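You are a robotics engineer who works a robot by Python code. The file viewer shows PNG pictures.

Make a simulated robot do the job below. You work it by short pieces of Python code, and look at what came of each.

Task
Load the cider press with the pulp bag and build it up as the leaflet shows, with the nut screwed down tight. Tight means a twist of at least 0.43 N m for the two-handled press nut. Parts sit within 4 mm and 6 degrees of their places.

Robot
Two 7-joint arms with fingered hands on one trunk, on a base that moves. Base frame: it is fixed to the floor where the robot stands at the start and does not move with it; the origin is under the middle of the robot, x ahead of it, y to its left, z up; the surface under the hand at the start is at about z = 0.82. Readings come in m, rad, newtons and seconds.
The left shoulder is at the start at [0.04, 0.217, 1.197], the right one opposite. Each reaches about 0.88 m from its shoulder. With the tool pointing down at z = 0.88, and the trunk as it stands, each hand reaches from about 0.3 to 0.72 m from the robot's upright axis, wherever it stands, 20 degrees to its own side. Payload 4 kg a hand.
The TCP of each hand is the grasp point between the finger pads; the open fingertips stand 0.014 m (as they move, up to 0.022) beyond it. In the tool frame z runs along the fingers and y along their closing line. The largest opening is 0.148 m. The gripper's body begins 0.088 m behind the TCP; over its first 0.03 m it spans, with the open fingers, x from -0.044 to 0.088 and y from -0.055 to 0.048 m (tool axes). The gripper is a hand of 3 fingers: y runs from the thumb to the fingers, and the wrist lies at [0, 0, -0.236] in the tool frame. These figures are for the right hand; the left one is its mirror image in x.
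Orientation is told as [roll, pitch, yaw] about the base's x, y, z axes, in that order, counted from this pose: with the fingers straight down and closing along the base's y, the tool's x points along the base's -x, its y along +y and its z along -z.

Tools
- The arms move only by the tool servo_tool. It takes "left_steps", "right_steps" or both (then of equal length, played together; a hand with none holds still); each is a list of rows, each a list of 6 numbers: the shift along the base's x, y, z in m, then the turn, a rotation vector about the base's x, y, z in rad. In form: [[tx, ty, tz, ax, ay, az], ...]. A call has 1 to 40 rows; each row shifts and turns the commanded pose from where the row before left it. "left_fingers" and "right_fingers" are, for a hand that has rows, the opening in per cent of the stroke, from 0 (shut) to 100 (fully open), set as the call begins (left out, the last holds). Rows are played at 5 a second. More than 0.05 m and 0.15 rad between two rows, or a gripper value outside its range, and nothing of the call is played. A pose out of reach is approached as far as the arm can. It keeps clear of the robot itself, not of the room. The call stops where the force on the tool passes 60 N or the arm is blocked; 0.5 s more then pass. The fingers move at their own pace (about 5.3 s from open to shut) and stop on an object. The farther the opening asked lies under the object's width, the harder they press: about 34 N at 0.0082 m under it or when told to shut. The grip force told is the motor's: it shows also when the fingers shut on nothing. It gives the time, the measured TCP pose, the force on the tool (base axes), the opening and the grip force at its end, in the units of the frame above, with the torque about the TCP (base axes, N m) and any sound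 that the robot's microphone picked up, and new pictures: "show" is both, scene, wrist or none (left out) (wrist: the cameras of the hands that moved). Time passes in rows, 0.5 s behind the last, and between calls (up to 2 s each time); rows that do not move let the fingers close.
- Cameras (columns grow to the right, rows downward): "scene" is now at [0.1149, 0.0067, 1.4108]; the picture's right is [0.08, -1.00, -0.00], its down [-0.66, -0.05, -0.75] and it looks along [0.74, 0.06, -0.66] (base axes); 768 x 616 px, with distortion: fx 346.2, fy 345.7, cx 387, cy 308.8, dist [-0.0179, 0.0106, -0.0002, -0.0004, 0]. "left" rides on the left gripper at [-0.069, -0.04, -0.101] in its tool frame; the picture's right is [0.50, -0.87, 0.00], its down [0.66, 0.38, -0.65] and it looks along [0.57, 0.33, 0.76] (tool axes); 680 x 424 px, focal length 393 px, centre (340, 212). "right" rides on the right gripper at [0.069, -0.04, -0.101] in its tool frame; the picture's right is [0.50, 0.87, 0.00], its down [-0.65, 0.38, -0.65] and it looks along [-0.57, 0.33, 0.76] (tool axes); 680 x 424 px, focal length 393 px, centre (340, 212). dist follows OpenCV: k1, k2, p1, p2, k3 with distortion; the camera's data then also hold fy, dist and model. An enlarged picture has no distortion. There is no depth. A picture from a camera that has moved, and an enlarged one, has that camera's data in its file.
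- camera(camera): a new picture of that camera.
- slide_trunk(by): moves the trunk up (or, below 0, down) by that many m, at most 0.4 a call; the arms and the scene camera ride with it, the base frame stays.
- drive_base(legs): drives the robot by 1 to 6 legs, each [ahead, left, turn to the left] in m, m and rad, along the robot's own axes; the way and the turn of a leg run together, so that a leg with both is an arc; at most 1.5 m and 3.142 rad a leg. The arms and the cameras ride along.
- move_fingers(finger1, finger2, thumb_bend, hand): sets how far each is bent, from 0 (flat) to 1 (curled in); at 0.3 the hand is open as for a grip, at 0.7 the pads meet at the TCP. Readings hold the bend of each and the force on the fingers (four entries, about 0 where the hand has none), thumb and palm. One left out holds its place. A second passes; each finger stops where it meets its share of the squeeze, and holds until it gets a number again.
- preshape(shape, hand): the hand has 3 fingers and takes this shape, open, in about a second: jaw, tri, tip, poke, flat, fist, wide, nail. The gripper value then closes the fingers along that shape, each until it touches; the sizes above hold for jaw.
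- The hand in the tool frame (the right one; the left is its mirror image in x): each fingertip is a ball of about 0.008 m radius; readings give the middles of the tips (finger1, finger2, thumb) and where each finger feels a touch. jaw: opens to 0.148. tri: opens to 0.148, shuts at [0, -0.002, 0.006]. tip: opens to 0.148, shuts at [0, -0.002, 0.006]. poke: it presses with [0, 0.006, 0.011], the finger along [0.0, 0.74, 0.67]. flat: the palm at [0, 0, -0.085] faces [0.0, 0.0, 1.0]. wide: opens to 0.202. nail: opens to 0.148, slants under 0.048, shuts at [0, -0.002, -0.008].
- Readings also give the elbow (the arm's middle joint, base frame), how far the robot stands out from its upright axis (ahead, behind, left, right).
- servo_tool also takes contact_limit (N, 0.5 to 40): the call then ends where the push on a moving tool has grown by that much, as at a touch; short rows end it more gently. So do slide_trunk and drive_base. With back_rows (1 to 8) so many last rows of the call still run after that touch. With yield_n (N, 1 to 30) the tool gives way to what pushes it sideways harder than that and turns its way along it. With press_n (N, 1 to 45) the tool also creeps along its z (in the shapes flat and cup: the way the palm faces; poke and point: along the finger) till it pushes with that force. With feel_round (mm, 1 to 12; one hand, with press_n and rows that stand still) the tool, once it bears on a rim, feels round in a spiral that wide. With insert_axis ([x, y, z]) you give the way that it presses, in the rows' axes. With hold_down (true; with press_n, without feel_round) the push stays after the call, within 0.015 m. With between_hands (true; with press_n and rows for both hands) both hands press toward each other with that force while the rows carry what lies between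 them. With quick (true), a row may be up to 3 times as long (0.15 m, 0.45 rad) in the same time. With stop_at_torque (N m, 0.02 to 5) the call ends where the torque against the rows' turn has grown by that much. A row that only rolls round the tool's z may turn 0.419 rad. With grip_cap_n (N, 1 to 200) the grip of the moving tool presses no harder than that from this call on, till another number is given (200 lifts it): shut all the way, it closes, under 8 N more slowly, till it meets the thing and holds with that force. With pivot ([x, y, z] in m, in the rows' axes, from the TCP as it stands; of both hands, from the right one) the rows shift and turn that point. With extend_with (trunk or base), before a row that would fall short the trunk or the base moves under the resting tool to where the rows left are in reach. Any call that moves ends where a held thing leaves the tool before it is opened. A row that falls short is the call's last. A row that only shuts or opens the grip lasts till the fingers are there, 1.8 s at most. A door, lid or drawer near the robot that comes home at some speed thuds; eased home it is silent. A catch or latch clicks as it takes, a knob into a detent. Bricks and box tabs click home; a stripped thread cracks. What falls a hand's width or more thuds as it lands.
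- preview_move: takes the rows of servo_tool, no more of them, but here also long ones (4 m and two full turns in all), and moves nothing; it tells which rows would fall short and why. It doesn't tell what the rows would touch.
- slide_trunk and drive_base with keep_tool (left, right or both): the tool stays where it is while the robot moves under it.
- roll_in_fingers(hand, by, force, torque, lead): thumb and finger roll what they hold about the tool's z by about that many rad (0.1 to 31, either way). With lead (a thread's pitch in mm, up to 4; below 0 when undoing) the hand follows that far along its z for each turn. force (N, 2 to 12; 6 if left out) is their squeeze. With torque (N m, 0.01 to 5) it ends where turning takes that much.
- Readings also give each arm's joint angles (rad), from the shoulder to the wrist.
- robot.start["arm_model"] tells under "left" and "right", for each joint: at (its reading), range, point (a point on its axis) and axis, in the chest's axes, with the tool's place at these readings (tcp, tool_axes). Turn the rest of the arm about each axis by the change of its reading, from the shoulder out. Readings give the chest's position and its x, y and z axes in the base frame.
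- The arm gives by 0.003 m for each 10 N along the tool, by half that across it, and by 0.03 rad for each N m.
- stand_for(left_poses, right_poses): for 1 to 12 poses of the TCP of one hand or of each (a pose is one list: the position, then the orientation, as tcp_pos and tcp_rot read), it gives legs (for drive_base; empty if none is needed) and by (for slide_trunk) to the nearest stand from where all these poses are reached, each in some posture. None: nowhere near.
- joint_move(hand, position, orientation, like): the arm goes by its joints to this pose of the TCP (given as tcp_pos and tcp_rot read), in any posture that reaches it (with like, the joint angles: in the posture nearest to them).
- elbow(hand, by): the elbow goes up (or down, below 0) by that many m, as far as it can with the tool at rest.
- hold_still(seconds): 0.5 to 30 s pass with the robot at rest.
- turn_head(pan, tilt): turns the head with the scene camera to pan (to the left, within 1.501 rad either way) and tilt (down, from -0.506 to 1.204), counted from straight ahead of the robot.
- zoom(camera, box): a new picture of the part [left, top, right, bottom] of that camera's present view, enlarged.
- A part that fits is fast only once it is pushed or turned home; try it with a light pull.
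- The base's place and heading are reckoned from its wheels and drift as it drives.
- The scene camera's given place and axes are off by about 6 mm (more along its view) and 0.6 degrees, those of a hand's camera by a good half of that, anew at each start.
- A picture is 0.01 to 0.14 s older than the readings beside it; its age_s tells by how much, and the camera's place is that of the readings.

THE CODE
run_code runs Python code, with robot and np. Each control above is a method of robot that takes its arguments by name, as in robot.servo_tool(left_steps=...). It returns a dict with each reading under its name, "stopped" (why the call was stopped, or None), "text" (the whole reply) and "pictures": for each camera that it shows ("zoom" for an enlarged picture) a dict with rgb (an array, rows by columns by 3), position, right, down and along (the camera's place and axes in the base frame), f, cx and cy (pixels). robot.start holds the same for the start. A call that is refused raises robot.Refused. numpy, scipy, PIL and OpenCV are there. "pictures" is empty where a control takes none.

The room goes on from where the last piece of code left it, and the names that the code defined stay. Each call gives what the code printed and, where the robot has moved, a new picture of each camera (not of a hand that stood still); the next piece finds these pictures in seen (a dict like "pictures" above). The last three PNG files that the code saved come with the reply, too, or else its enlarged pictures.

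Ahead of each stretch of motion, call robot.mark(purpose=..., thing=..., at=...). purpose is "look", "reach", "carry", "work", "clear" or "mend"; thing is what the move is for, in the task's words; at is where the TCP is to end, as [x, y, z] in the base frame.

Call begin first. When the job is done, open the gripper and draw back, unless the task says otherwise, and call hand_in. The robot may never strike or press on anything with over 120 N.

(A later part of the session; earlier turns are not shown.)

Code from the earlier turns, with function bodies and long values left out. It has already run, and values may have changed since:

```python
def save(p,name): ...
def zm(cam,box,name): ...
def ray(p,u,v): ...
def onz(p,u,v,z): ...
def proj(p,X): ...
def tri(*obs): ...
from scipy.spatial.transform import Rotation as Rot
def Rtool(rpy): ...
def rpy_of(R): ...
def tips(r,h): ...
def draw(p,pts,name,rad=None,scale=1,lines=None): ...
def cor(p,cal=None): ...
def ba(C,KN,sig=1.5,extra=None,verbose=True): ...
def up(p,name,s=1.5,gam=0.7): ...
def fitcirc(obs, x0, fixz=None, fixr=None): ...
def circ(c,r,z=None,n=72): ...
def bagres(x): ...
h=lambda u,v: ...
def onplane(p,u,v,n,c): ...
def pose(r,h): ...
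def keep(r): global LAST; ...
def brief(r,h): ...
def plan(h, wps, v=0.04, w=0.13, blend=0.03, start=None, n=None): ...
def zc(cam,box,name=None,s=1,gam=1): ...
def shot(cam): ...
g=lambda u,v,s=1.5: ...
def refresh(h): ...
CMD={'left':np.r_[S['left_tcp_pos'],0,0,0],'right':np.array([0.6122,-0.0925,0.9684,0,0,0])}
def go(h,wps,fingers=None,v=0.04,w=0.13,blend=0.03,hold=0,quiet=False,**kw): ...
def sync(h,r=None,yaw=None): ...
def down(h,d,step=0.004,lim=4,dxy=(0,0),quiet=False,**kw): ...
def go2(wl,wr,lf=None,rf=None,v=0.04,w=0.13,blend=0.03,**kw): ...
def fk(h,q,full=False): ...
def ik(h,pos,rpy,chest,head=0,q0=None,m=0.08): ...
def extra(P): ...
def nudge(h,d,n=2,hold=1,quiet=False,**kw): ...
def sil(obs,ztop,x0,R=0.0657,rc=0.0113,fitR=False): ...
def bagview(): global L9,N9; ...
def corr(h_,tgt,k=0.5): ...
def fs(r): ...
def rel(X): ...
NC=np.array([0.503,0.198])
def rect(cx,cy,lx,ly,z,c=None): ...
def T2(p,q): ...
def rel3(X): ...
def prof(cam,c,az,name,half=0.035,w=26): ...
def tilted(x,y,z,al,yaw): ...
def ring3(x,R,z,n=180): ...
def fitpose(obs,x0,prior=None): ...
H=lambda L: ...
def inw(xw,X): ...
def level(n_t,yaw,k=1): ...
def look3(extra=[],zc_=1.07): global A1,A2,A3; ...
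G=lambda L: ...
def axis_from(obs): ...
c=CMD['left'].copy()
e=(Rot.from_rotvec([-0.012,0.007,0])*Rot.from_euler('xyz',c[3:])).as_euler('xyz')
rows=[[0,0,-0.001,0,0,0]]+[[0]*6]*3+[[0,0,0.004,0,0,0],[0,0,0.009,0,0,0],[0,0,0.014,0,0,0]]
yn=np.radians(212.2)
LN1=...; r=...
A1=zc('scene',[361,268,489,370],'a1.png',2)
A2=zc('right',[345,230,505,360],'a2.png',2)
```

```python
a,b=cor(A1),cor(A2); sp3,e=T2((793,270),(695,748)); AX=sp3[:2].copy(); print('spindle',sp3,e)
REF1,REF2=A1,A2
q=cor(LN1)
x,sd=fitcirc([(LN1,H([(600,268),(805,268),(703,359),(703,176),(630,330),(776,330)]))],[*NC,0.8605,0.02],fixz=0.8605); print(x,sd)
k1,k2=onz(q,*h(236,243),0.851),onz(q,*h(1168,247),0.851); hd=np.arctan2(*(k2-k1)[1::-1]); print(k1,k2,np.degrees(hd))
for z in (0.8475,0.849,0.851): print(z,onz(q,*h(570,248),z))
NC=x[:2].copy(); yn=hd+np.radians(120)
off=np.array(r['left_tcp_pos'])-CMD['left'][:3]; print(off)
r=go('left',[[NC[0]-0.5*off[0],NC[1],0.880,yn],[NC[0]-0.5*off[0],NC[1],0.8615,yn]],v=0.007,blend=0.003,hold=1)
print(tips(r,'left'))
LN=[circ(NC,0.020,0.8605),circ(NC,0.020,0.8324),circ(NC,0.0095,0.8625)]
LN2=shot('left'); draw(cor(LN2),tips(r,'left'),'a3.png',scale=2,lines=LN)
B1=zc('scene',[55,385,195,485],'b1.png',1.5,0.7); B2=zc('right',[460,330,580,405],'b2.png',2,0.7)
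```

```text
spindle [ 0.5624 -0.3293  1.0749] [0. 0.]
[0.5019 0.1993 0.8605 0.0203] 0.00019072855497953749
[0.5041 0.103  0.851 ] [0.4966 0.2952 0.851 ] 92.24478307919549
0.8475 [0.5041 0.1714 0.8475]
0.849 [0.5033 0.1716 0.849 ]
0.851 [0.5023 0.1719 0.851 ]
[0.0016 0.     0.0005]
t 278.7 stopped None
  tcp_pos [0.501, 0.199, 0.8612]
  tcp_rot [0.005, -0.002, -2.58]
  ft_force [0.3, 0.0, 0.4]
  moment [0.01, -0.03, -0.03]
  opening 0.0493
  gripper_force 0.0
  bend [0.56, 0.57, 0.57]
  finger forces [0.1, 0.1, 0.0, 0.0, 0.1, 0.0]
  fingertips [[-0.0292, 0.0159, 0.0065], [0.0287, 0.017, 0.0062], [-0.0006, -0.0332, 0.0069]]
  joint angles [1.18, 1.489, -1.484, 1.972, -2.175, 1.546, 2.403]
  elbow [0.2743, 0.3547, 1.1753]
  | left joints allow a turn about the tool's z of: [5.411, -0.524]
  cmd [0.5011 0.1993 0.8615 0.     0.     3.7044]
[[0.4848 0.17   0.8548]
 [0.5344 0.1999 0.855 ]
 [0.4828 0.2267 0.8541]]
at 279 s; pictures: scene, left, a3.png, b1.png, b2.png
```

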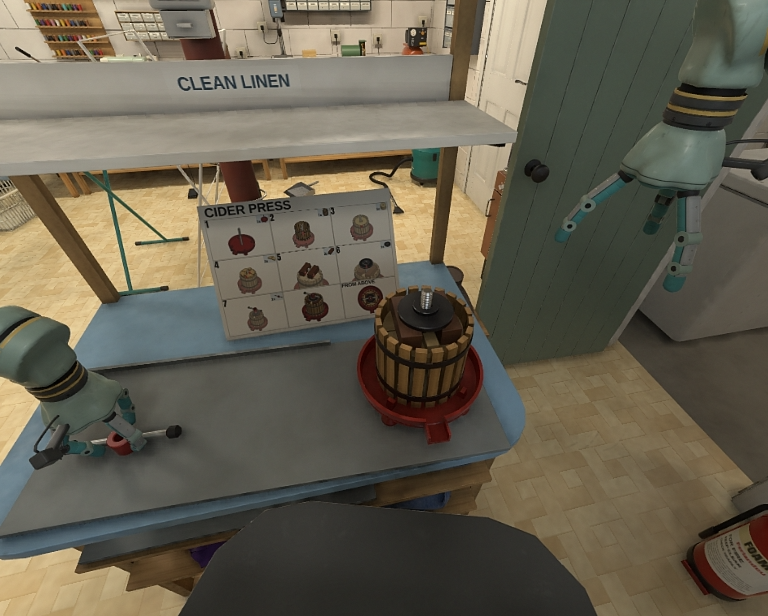

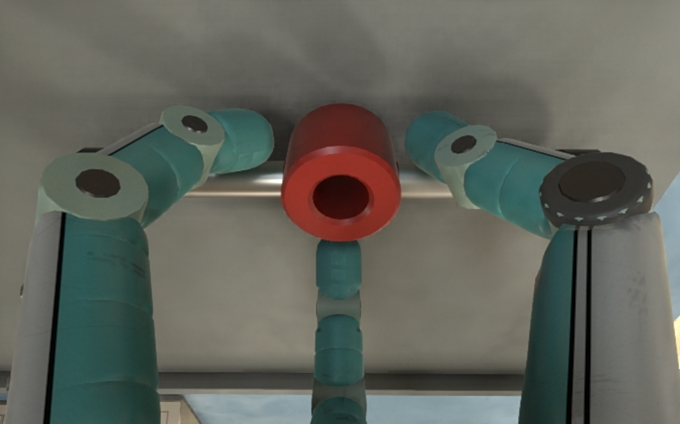

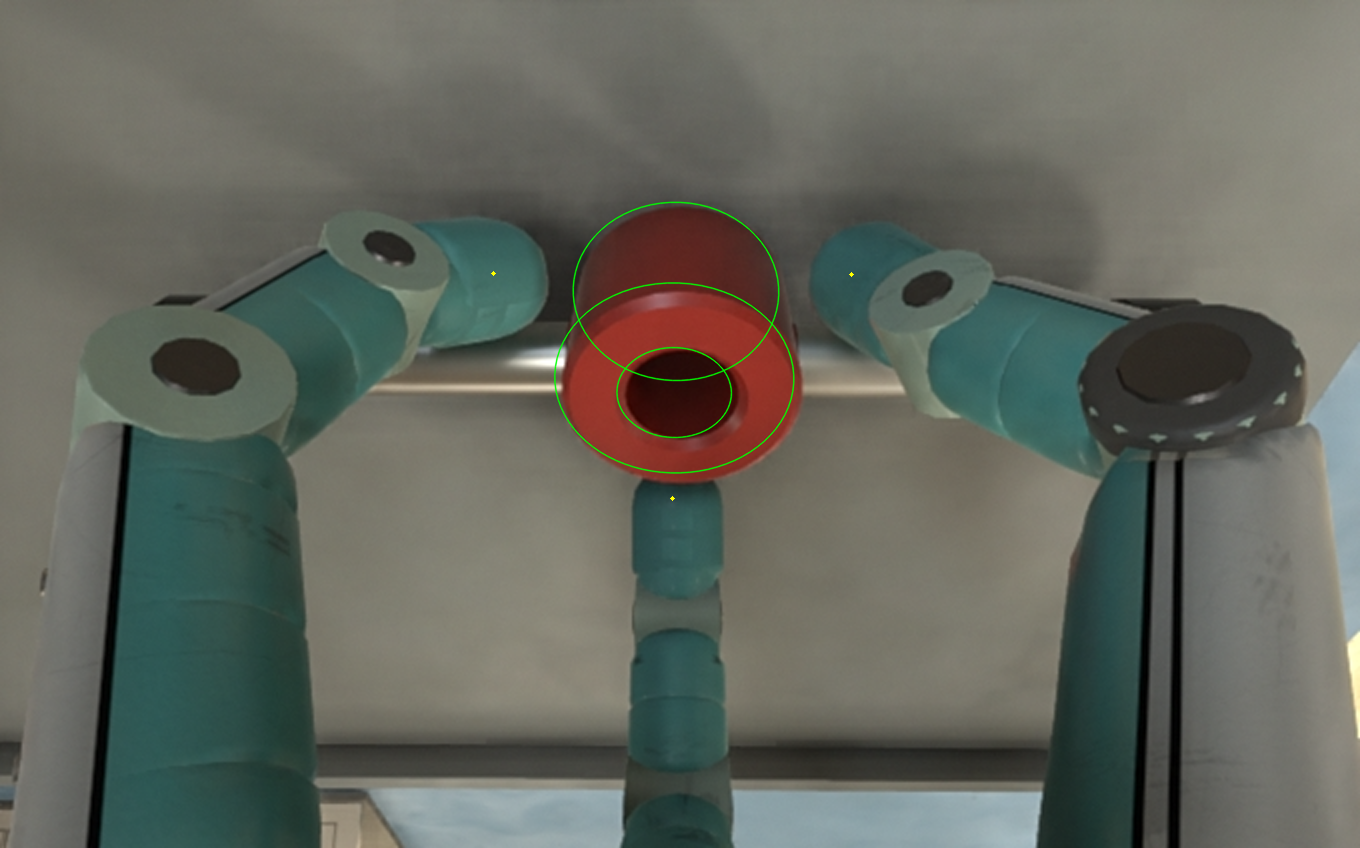

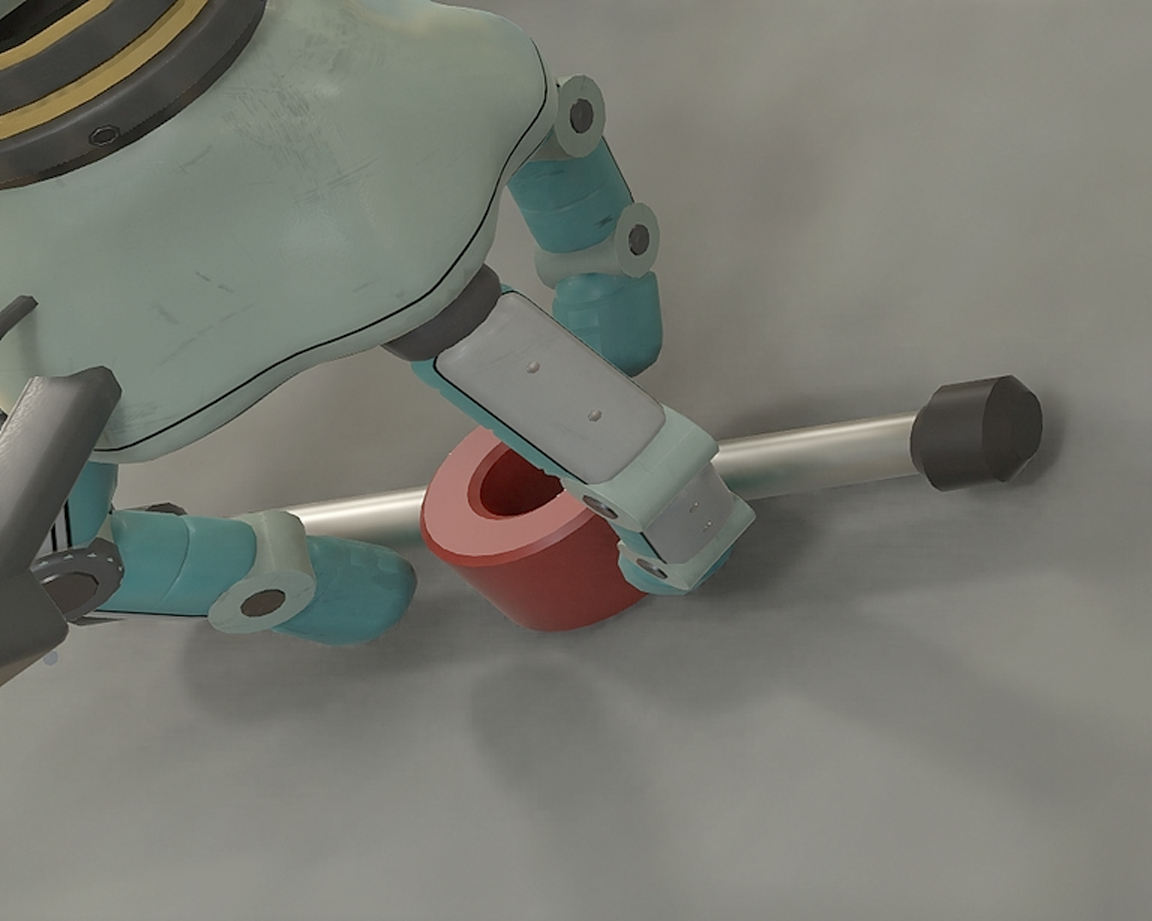

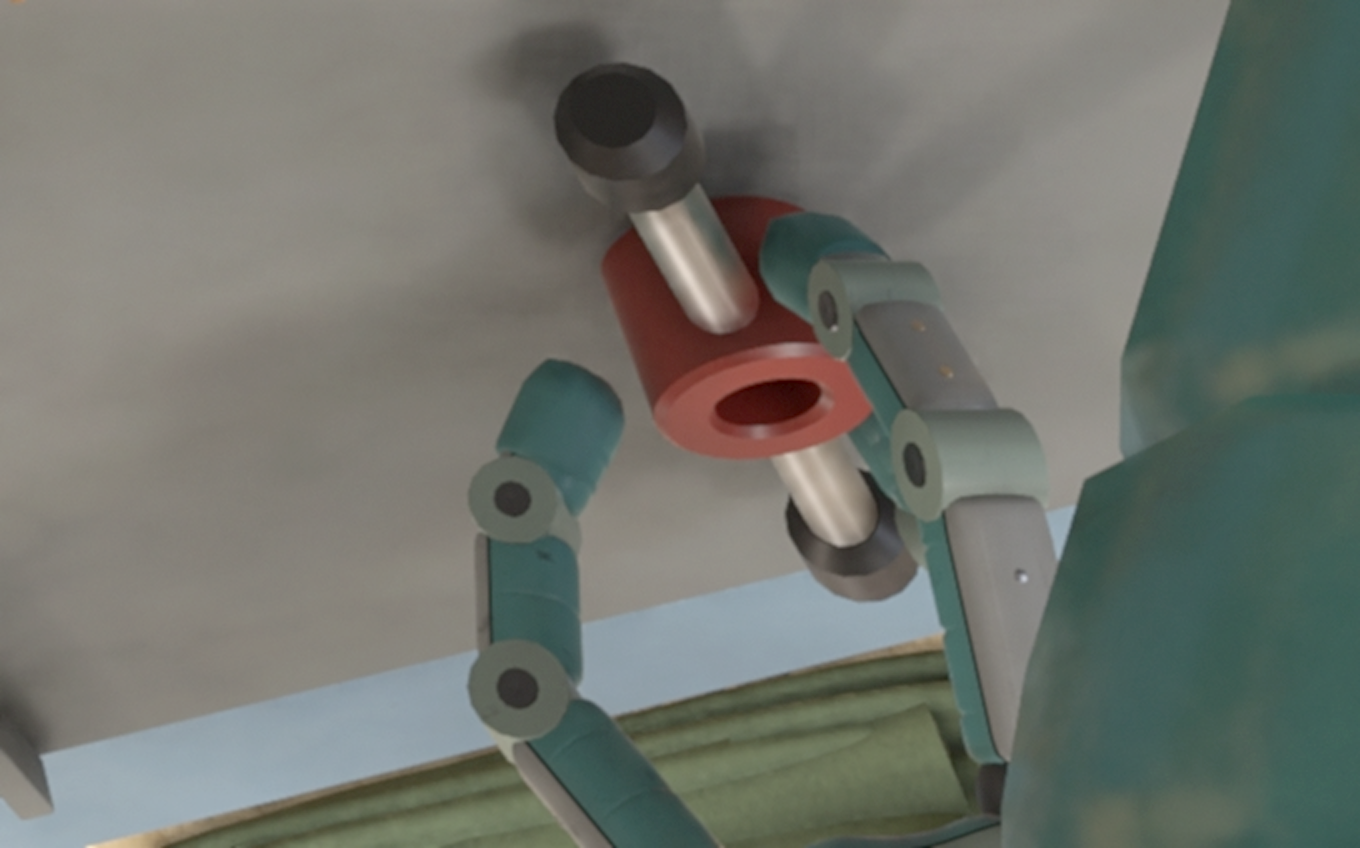

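```python
r=nudge('left',[0.0012,0.0006,0.0005],n=2,hold=4,left_fingers=8,grip_cap_n=22)
print(tips(r,'left'))
LN2=shot('left'); draw(cor(LN2),tips(r,'left'),'a3.png',scale=2,lines=LN)
B1=zc('scene',[55,385,195,485],'b1.png',1.5,0.7); B2=zc('right',[460,330,580,405],'b2.png',2,0.7)
```

```text
t 280.8 stopped None
  tcp_pos [0.5017, 0.2008, 0.8612]
  tcp_rot [0.005, -0.002, -2.58]
  ft_force [-0.5, -0.1, 0.4]
  moment [-0.04, -0.05, -0.02]
  opening 0.0336
  gripper_force 15.5
  bend [0.62, 0.6, 0.61]
  finger forces [13.4, 16.7, 0.1, 0.0, 14.9, 0.1]
  fingertips [[-0.0211, 0.0106, 0.0066], [0.0232, 0.0148, 0.0062], [0.0001, -0.0244, 0.0057]]
  joint angles [1.178, 1.489, -1.485, 1.969, -2.175, 1.543, 2.402]
  elbow [0.2792, 0.3538, 1.1782]
  | left joints allow a turn about the tool's z of: [5.411, -0.524] | left_mean force: [-0.21, -0.72, 0.08] | left_touch: [[-0.0155, 0.0102, 0.0063], [0.0191, 0.0113, 0.0063], [0.001, -0.0186, 0.0062]]
[[0.4895 0.1806 0.8547]
 [0.5292 0.2006 0.855 ]
 [0.4888 0.2215 0.8554]]
at 281 s; pictures: scene, left, a3.png, b1.png, b2.png
```

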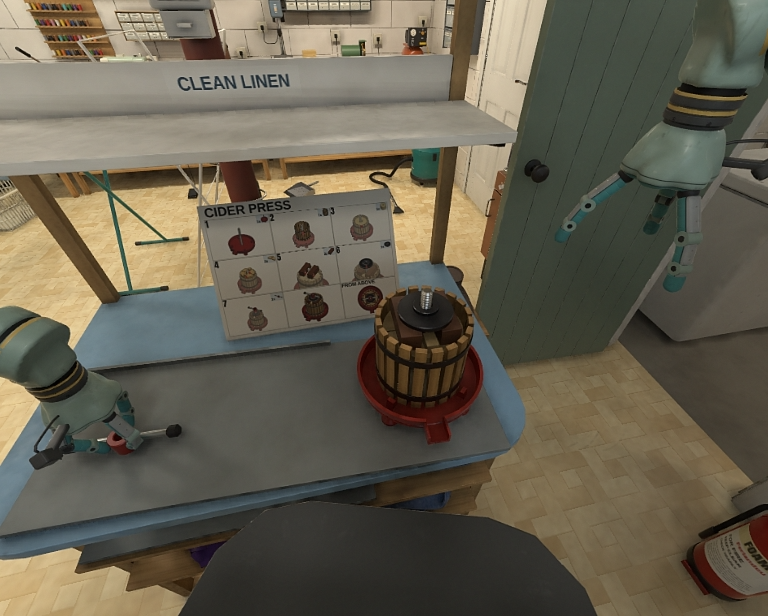

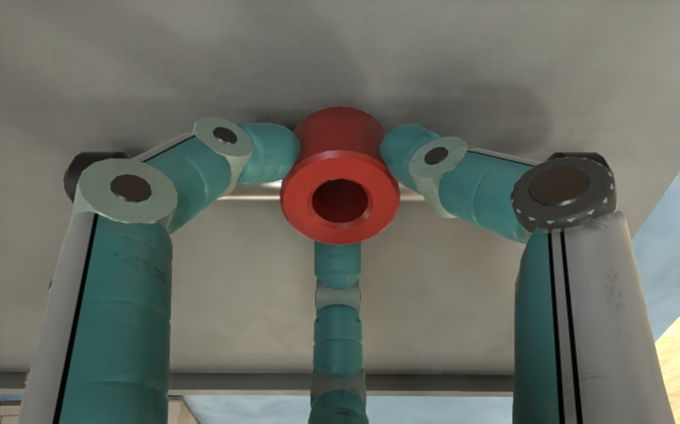

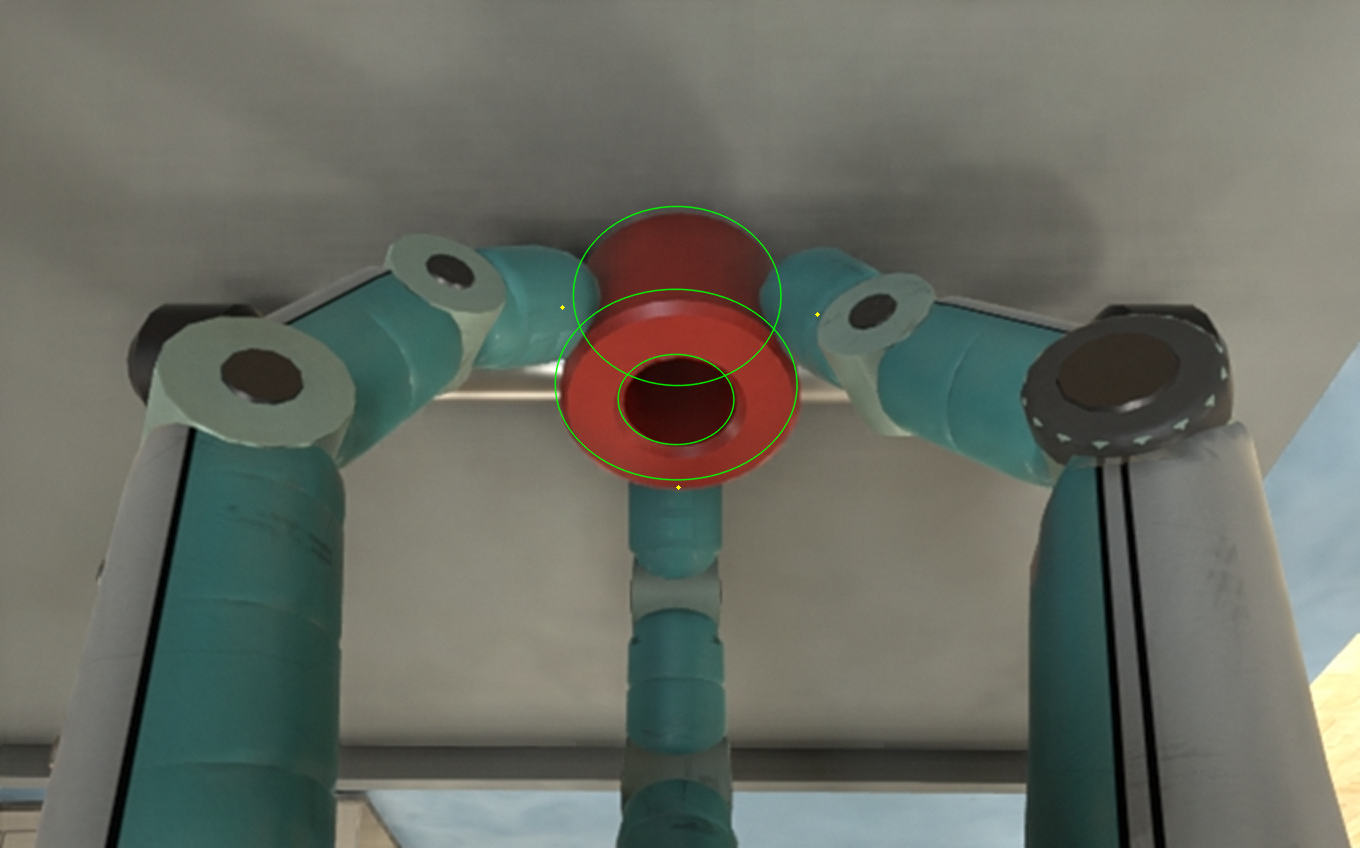

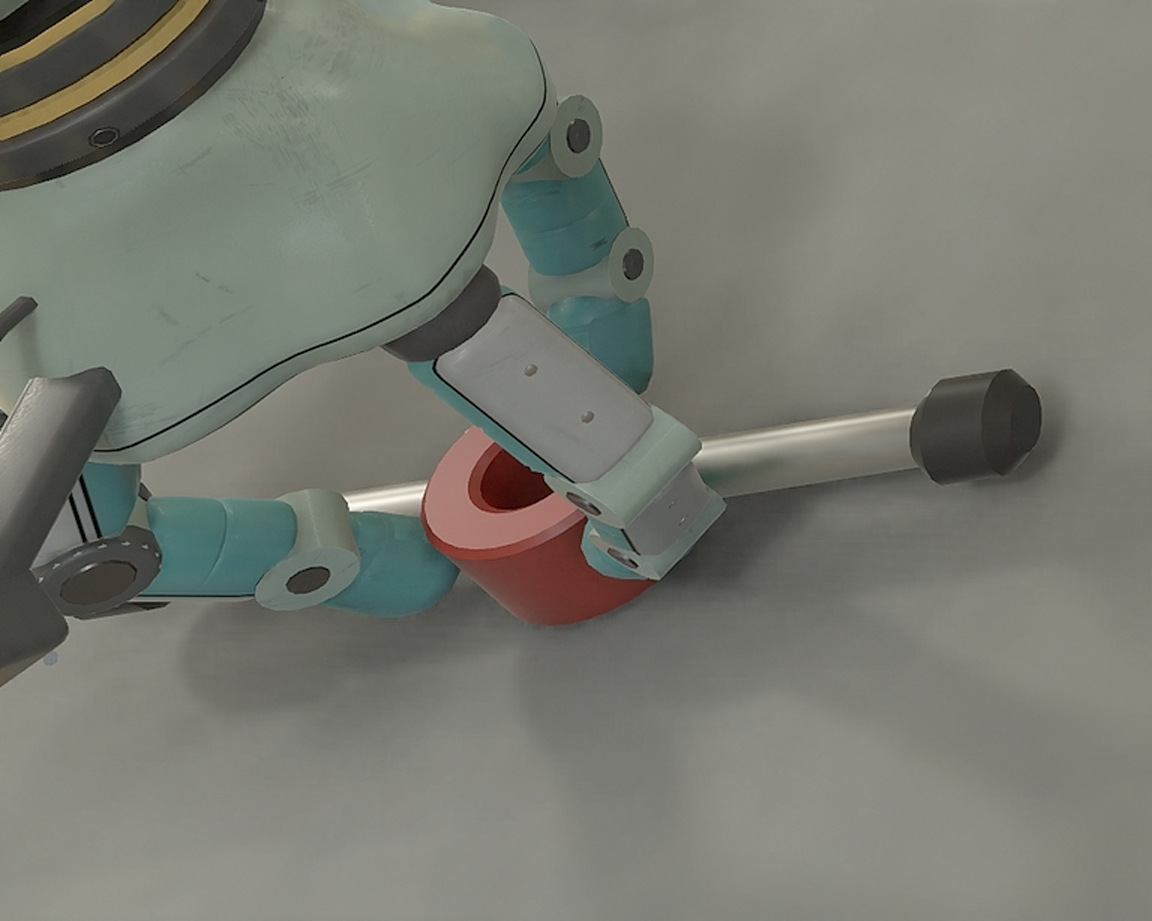

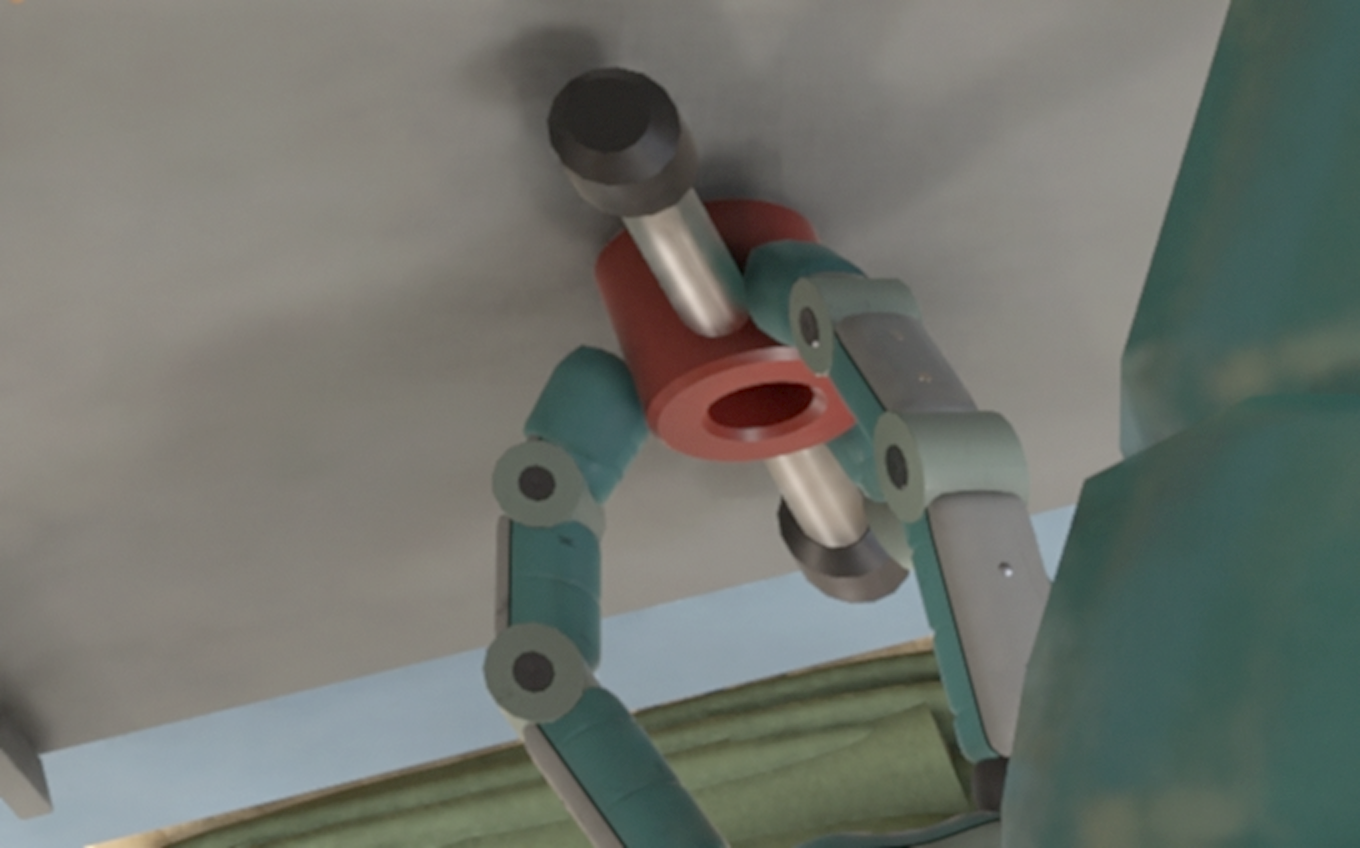

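```python
x,sd=fitcirc([(LN2,H([(560,395),(801,395),(680,489),(680,299),(600,462),(760,462)]))],[*NC,0.8605,0.02],fixz=0.8605); print(x,sd)
# nut axis in the tool frame, from the camera's own pose
def toolpose(p):
    Mt=np.array([[0.5,-0.866,0.0],[0.6559,0.379,-0.6527],[0.565,0.3267,0.7576]]).T
    M=np.c_[p['right'],p['down'],p['along']]; R=M@Mt.T; return p['position']-R@np.array([-0.069,-0.04,-0.101]),R
Tp,Rt=toolpose(LN2); n_off=Rt.T@(np.r_[x[:2],0.8324]-Tp); print(Tp,n_off)
y1=3.93; on=Rtool([0,0,y1])@n_off; TN=np.r_[AX+[-0.0014,0.0016],1.082]-on; print(TN)
robot.mark(purpose='carry',thing='press nut',at=[TN[0],TN[1],1.10])
rows=[[0,0,d,0,0,0] for d in (0.001,0.003,0.007,0.012)]
r=keep(robot.servo_tool(left_steps=rows)); CMD['left']+=np.sum(rows,0); brief(r,'left')
if not r['stopped'] and r['left_ft_force'][2]<-1.5 and r['left_opening']>0.028:
    r=go('left',[[0.505,0.17,0.94,yn],[0.555,-0.08,1.135,y1-0.05],[TN[0],TN[1]+0.003,1.138,y1]],v=0.03,blend=0.025,quiet=True)
    if not r['stopped']: r=go('left',[[*TN,y1]],v=0.008,blend=0.003,hold=1)
    look3(zc_=1.085)
```

```text
[0.5038 0.2001 0.8605 0.0201] 0.0002501197204563777
[0.5023 0.199  0.8604] [ 0.0018 -0.0003  0.028 ]
[ 0.5599 -0.3292  1.11  ]
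t 282.1 stopped None
  tcp_pos [0.5022, 0.2016, 0.8851]
  tcp_rot [0.005, -0.002, -2.58]
  ft_force [-0.2, -0.7, -3.2]
  moment [0.02, -0.02, -0.01]
  opening 0.0336
  gripper_force 22.0
  bend [0.62, 0.6, 0.61]
  finger forces [16.8, 21.5, 0.1, 0.0, 20.6, 0.0]
  fingertips [[-0.0195, 0.0124, 0.0052], [0.023, 0.013, 0.0061], [0.0001, -0.0244, 0.0057]]
  joint angles [1.216, 1.508, -1.449, 1.984, -2.171, 1.627, 2.356]
  elbow [0.2708, 0.356, 1.1824]
  | left joints allow a turn about the tool's z of: [5.236, -0.524] | left_touch: [[-0.0152, 0.0095, 0.0039], [0.02, 0.0104, 0.0057], [0.0014, -0.0194, 0.0055]]
t 290.7 stopped None
  tcp_pos [0.56, -0.3292, 1.1102]
  tcp_rot [-0.001, 0.0, -2.353]
  ft_force [-0.5, 0.6, -2.9]
  moment [0.0, 0.01, 0.0]
  opening 0.0341
  gripper_force 22.3
  bend [0.62, 0.6, 0.61]
  finger forces [15.1, 22.7, 0.0, 0.0, 21.3, 0.1]
  fingertips [[-0.0196, 0.0125, 0.0061], [0.0235, 0.0136, 0.0049], [0.0, -0.0233, 0.0061]]
  joint angles [1.754, 0.079, -1.349, 1.278, -2.334, 2.342, 2.944]
  elbow [0.492, -0.0673, 1.2699]
  | left joints allow a turn about the tool's z of: [6.109, -0.349] | left_touch: [[-0.0165, 0.0097, 0.0061], [0.0183, 0.0112, 0.0043], [0.0007, -0.0197, 0.0049]]
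  cmd [ 0.5599 -0.3292  1.11    0.      0.      3.93  ]
at 291 s; pictures: scene, left, a1.png, a2.png, a3.png
```

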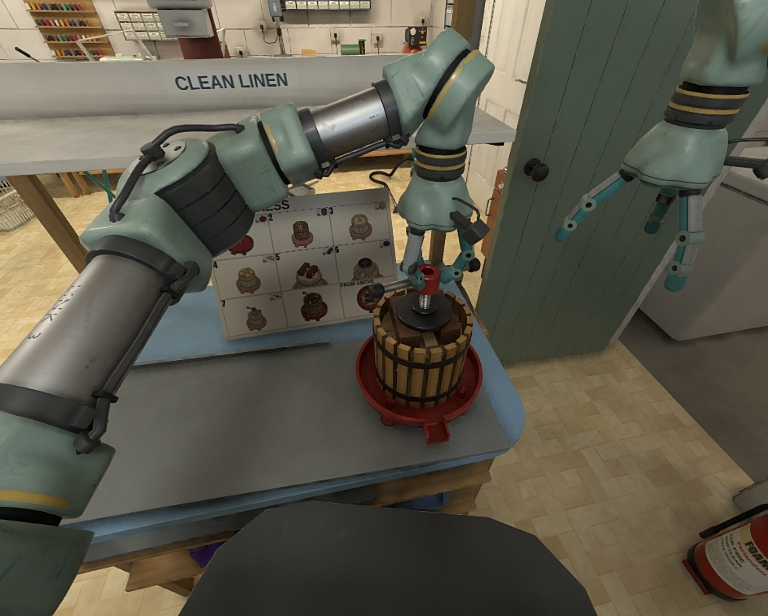

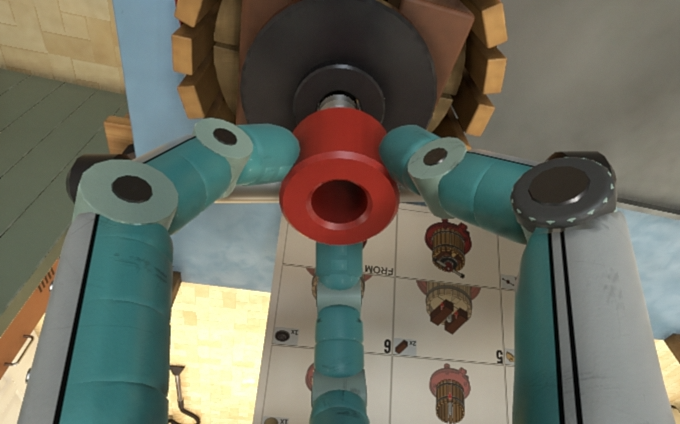

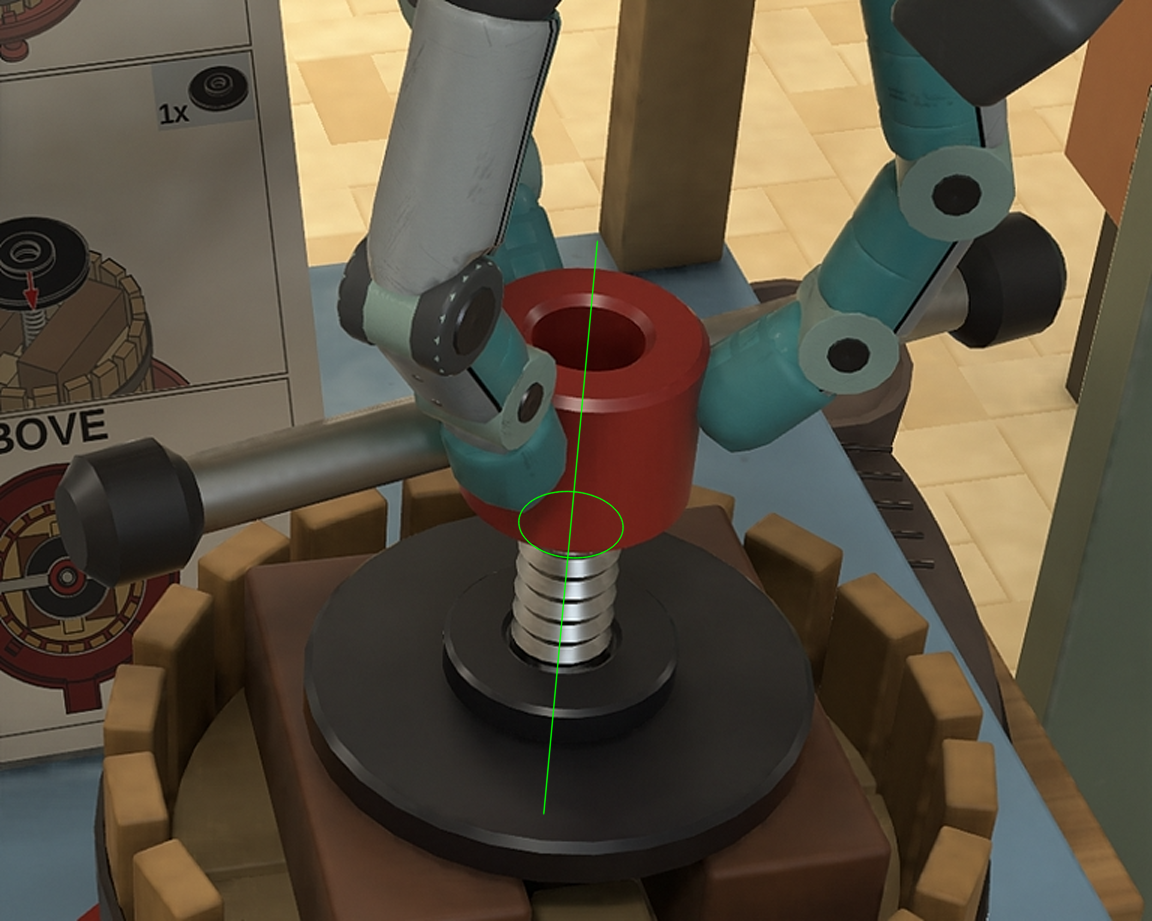

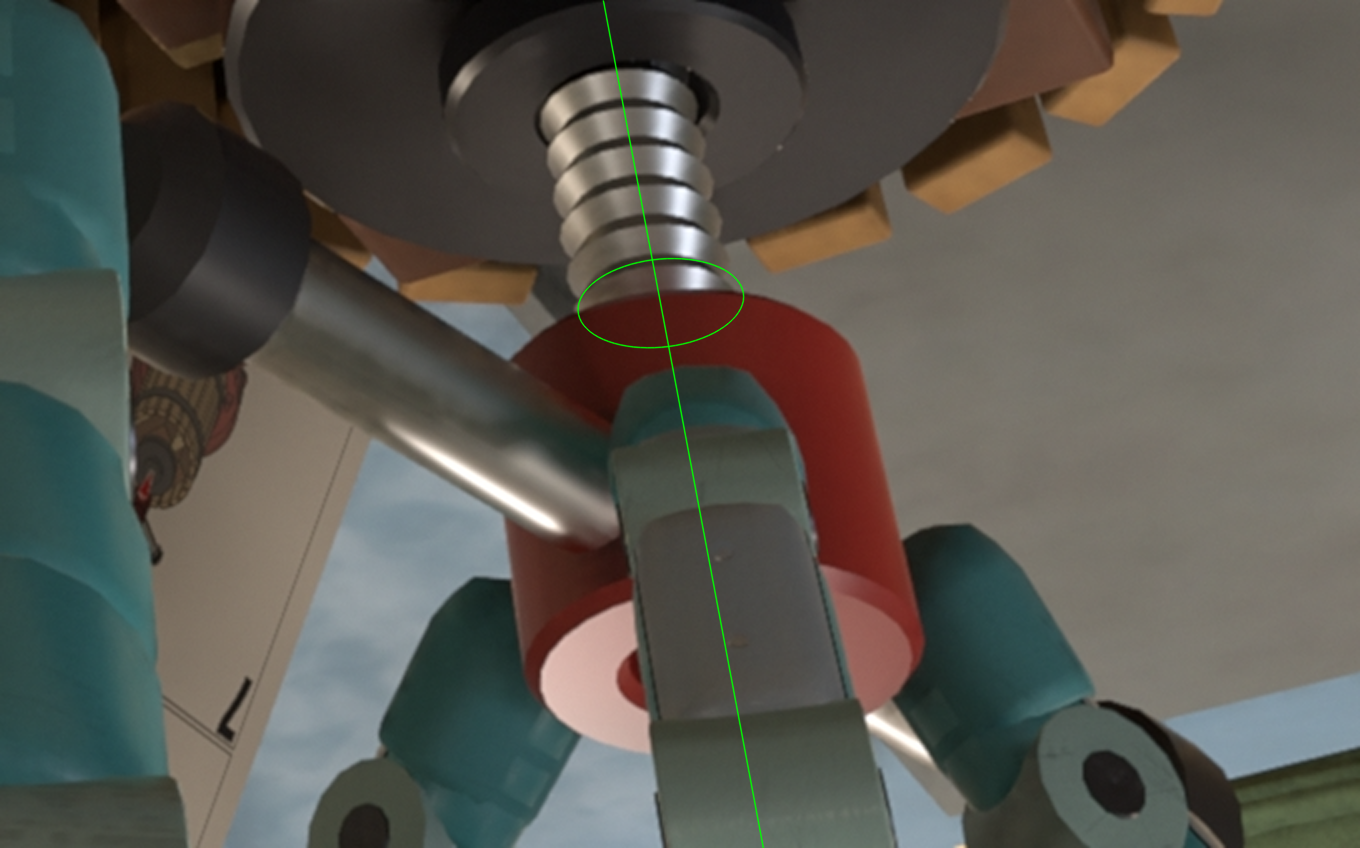

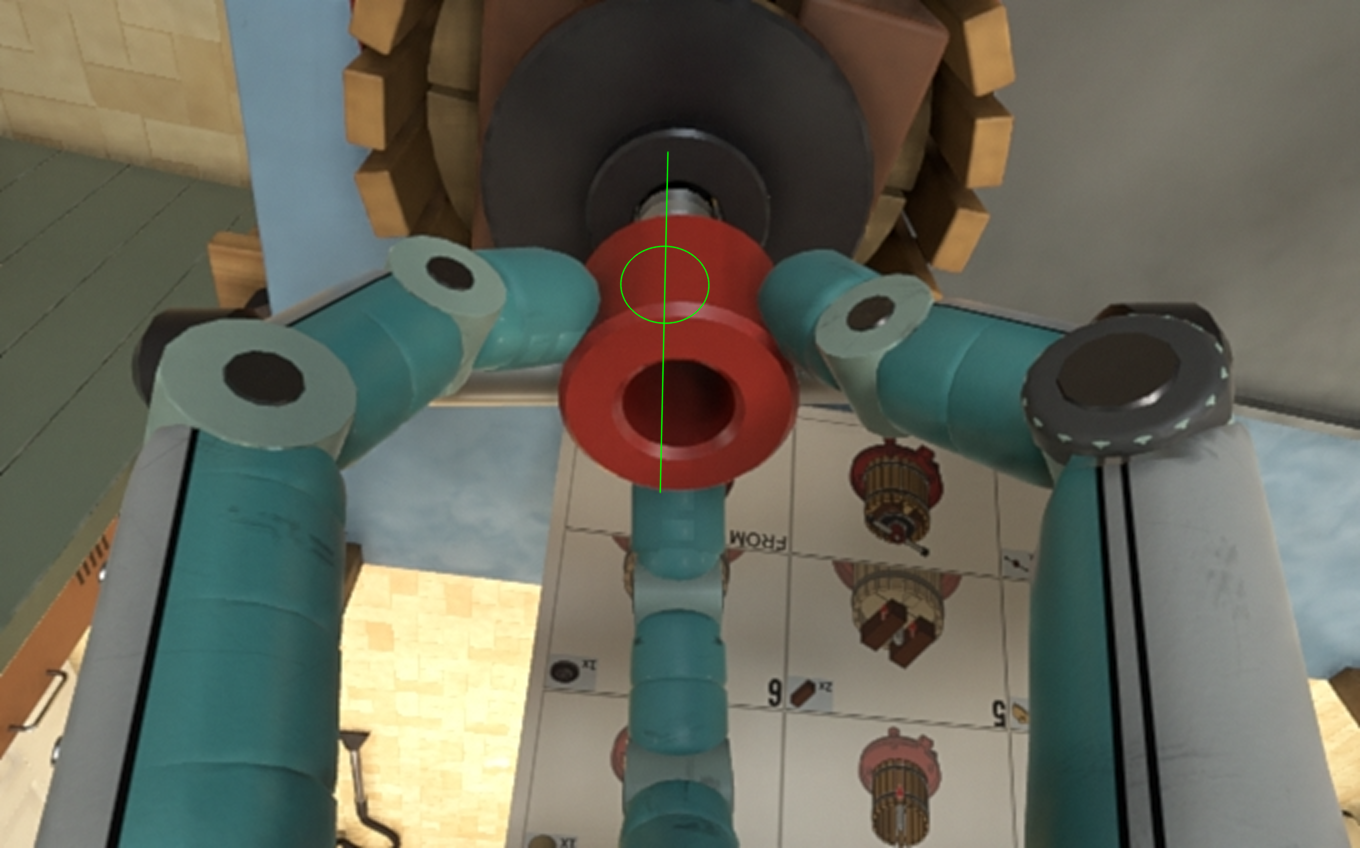

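```python
r=down('left',0.018,step=0.002,lim=4)
look3(zc_=1.085)
```

```text
t 292.7 stopped stopped in row 8 (left hand): the force on the tool changed by as much as was asked; the commanded pose now lies on the row's line, as far along as the tool got
  tcp_pos [0.5601, -0.3287, 1.1014]
  tcp_rot [-0.001, -0.001, -2.353]
  ft_force [-1.1, -1.5, -1.3]
  moment [-0.1, -0.04, -0.02]
  opening 0.0339
  gripper_force 21.9
  bend [0.61, 0.6, 0.61]
  finger forces [16.0, 22.8, 0.1, 0.0, 21.1, 0.1]
  fingertips [[-0.021, 0.0115, 0.0057], [0.0235, 0.0136, 0.0049], [0.0, -0.0234, 0.0057]]
  joint angles [1.735, 0.086, -1.347, 1.292, -2.339, 2.328, 2.958]
  elbow [0.4931, -0.0642, 1.2632]
  | left joints allow a turn about the tool's z of: [6.109, -0.349] | stopped in row 8 (left hand): the force on the tool changed by as much as was asked; the commanded pose now lies on the row's line, as far along as the tool got | left_touch: [[-0.0162, 0.0111, 0.006], [0.019, 0.0108, 0.0052], [0.0011, -0.0198, 0.0061]]
at 293 s; pictures: scene, left, a1.png, a2.png, a3.png
```

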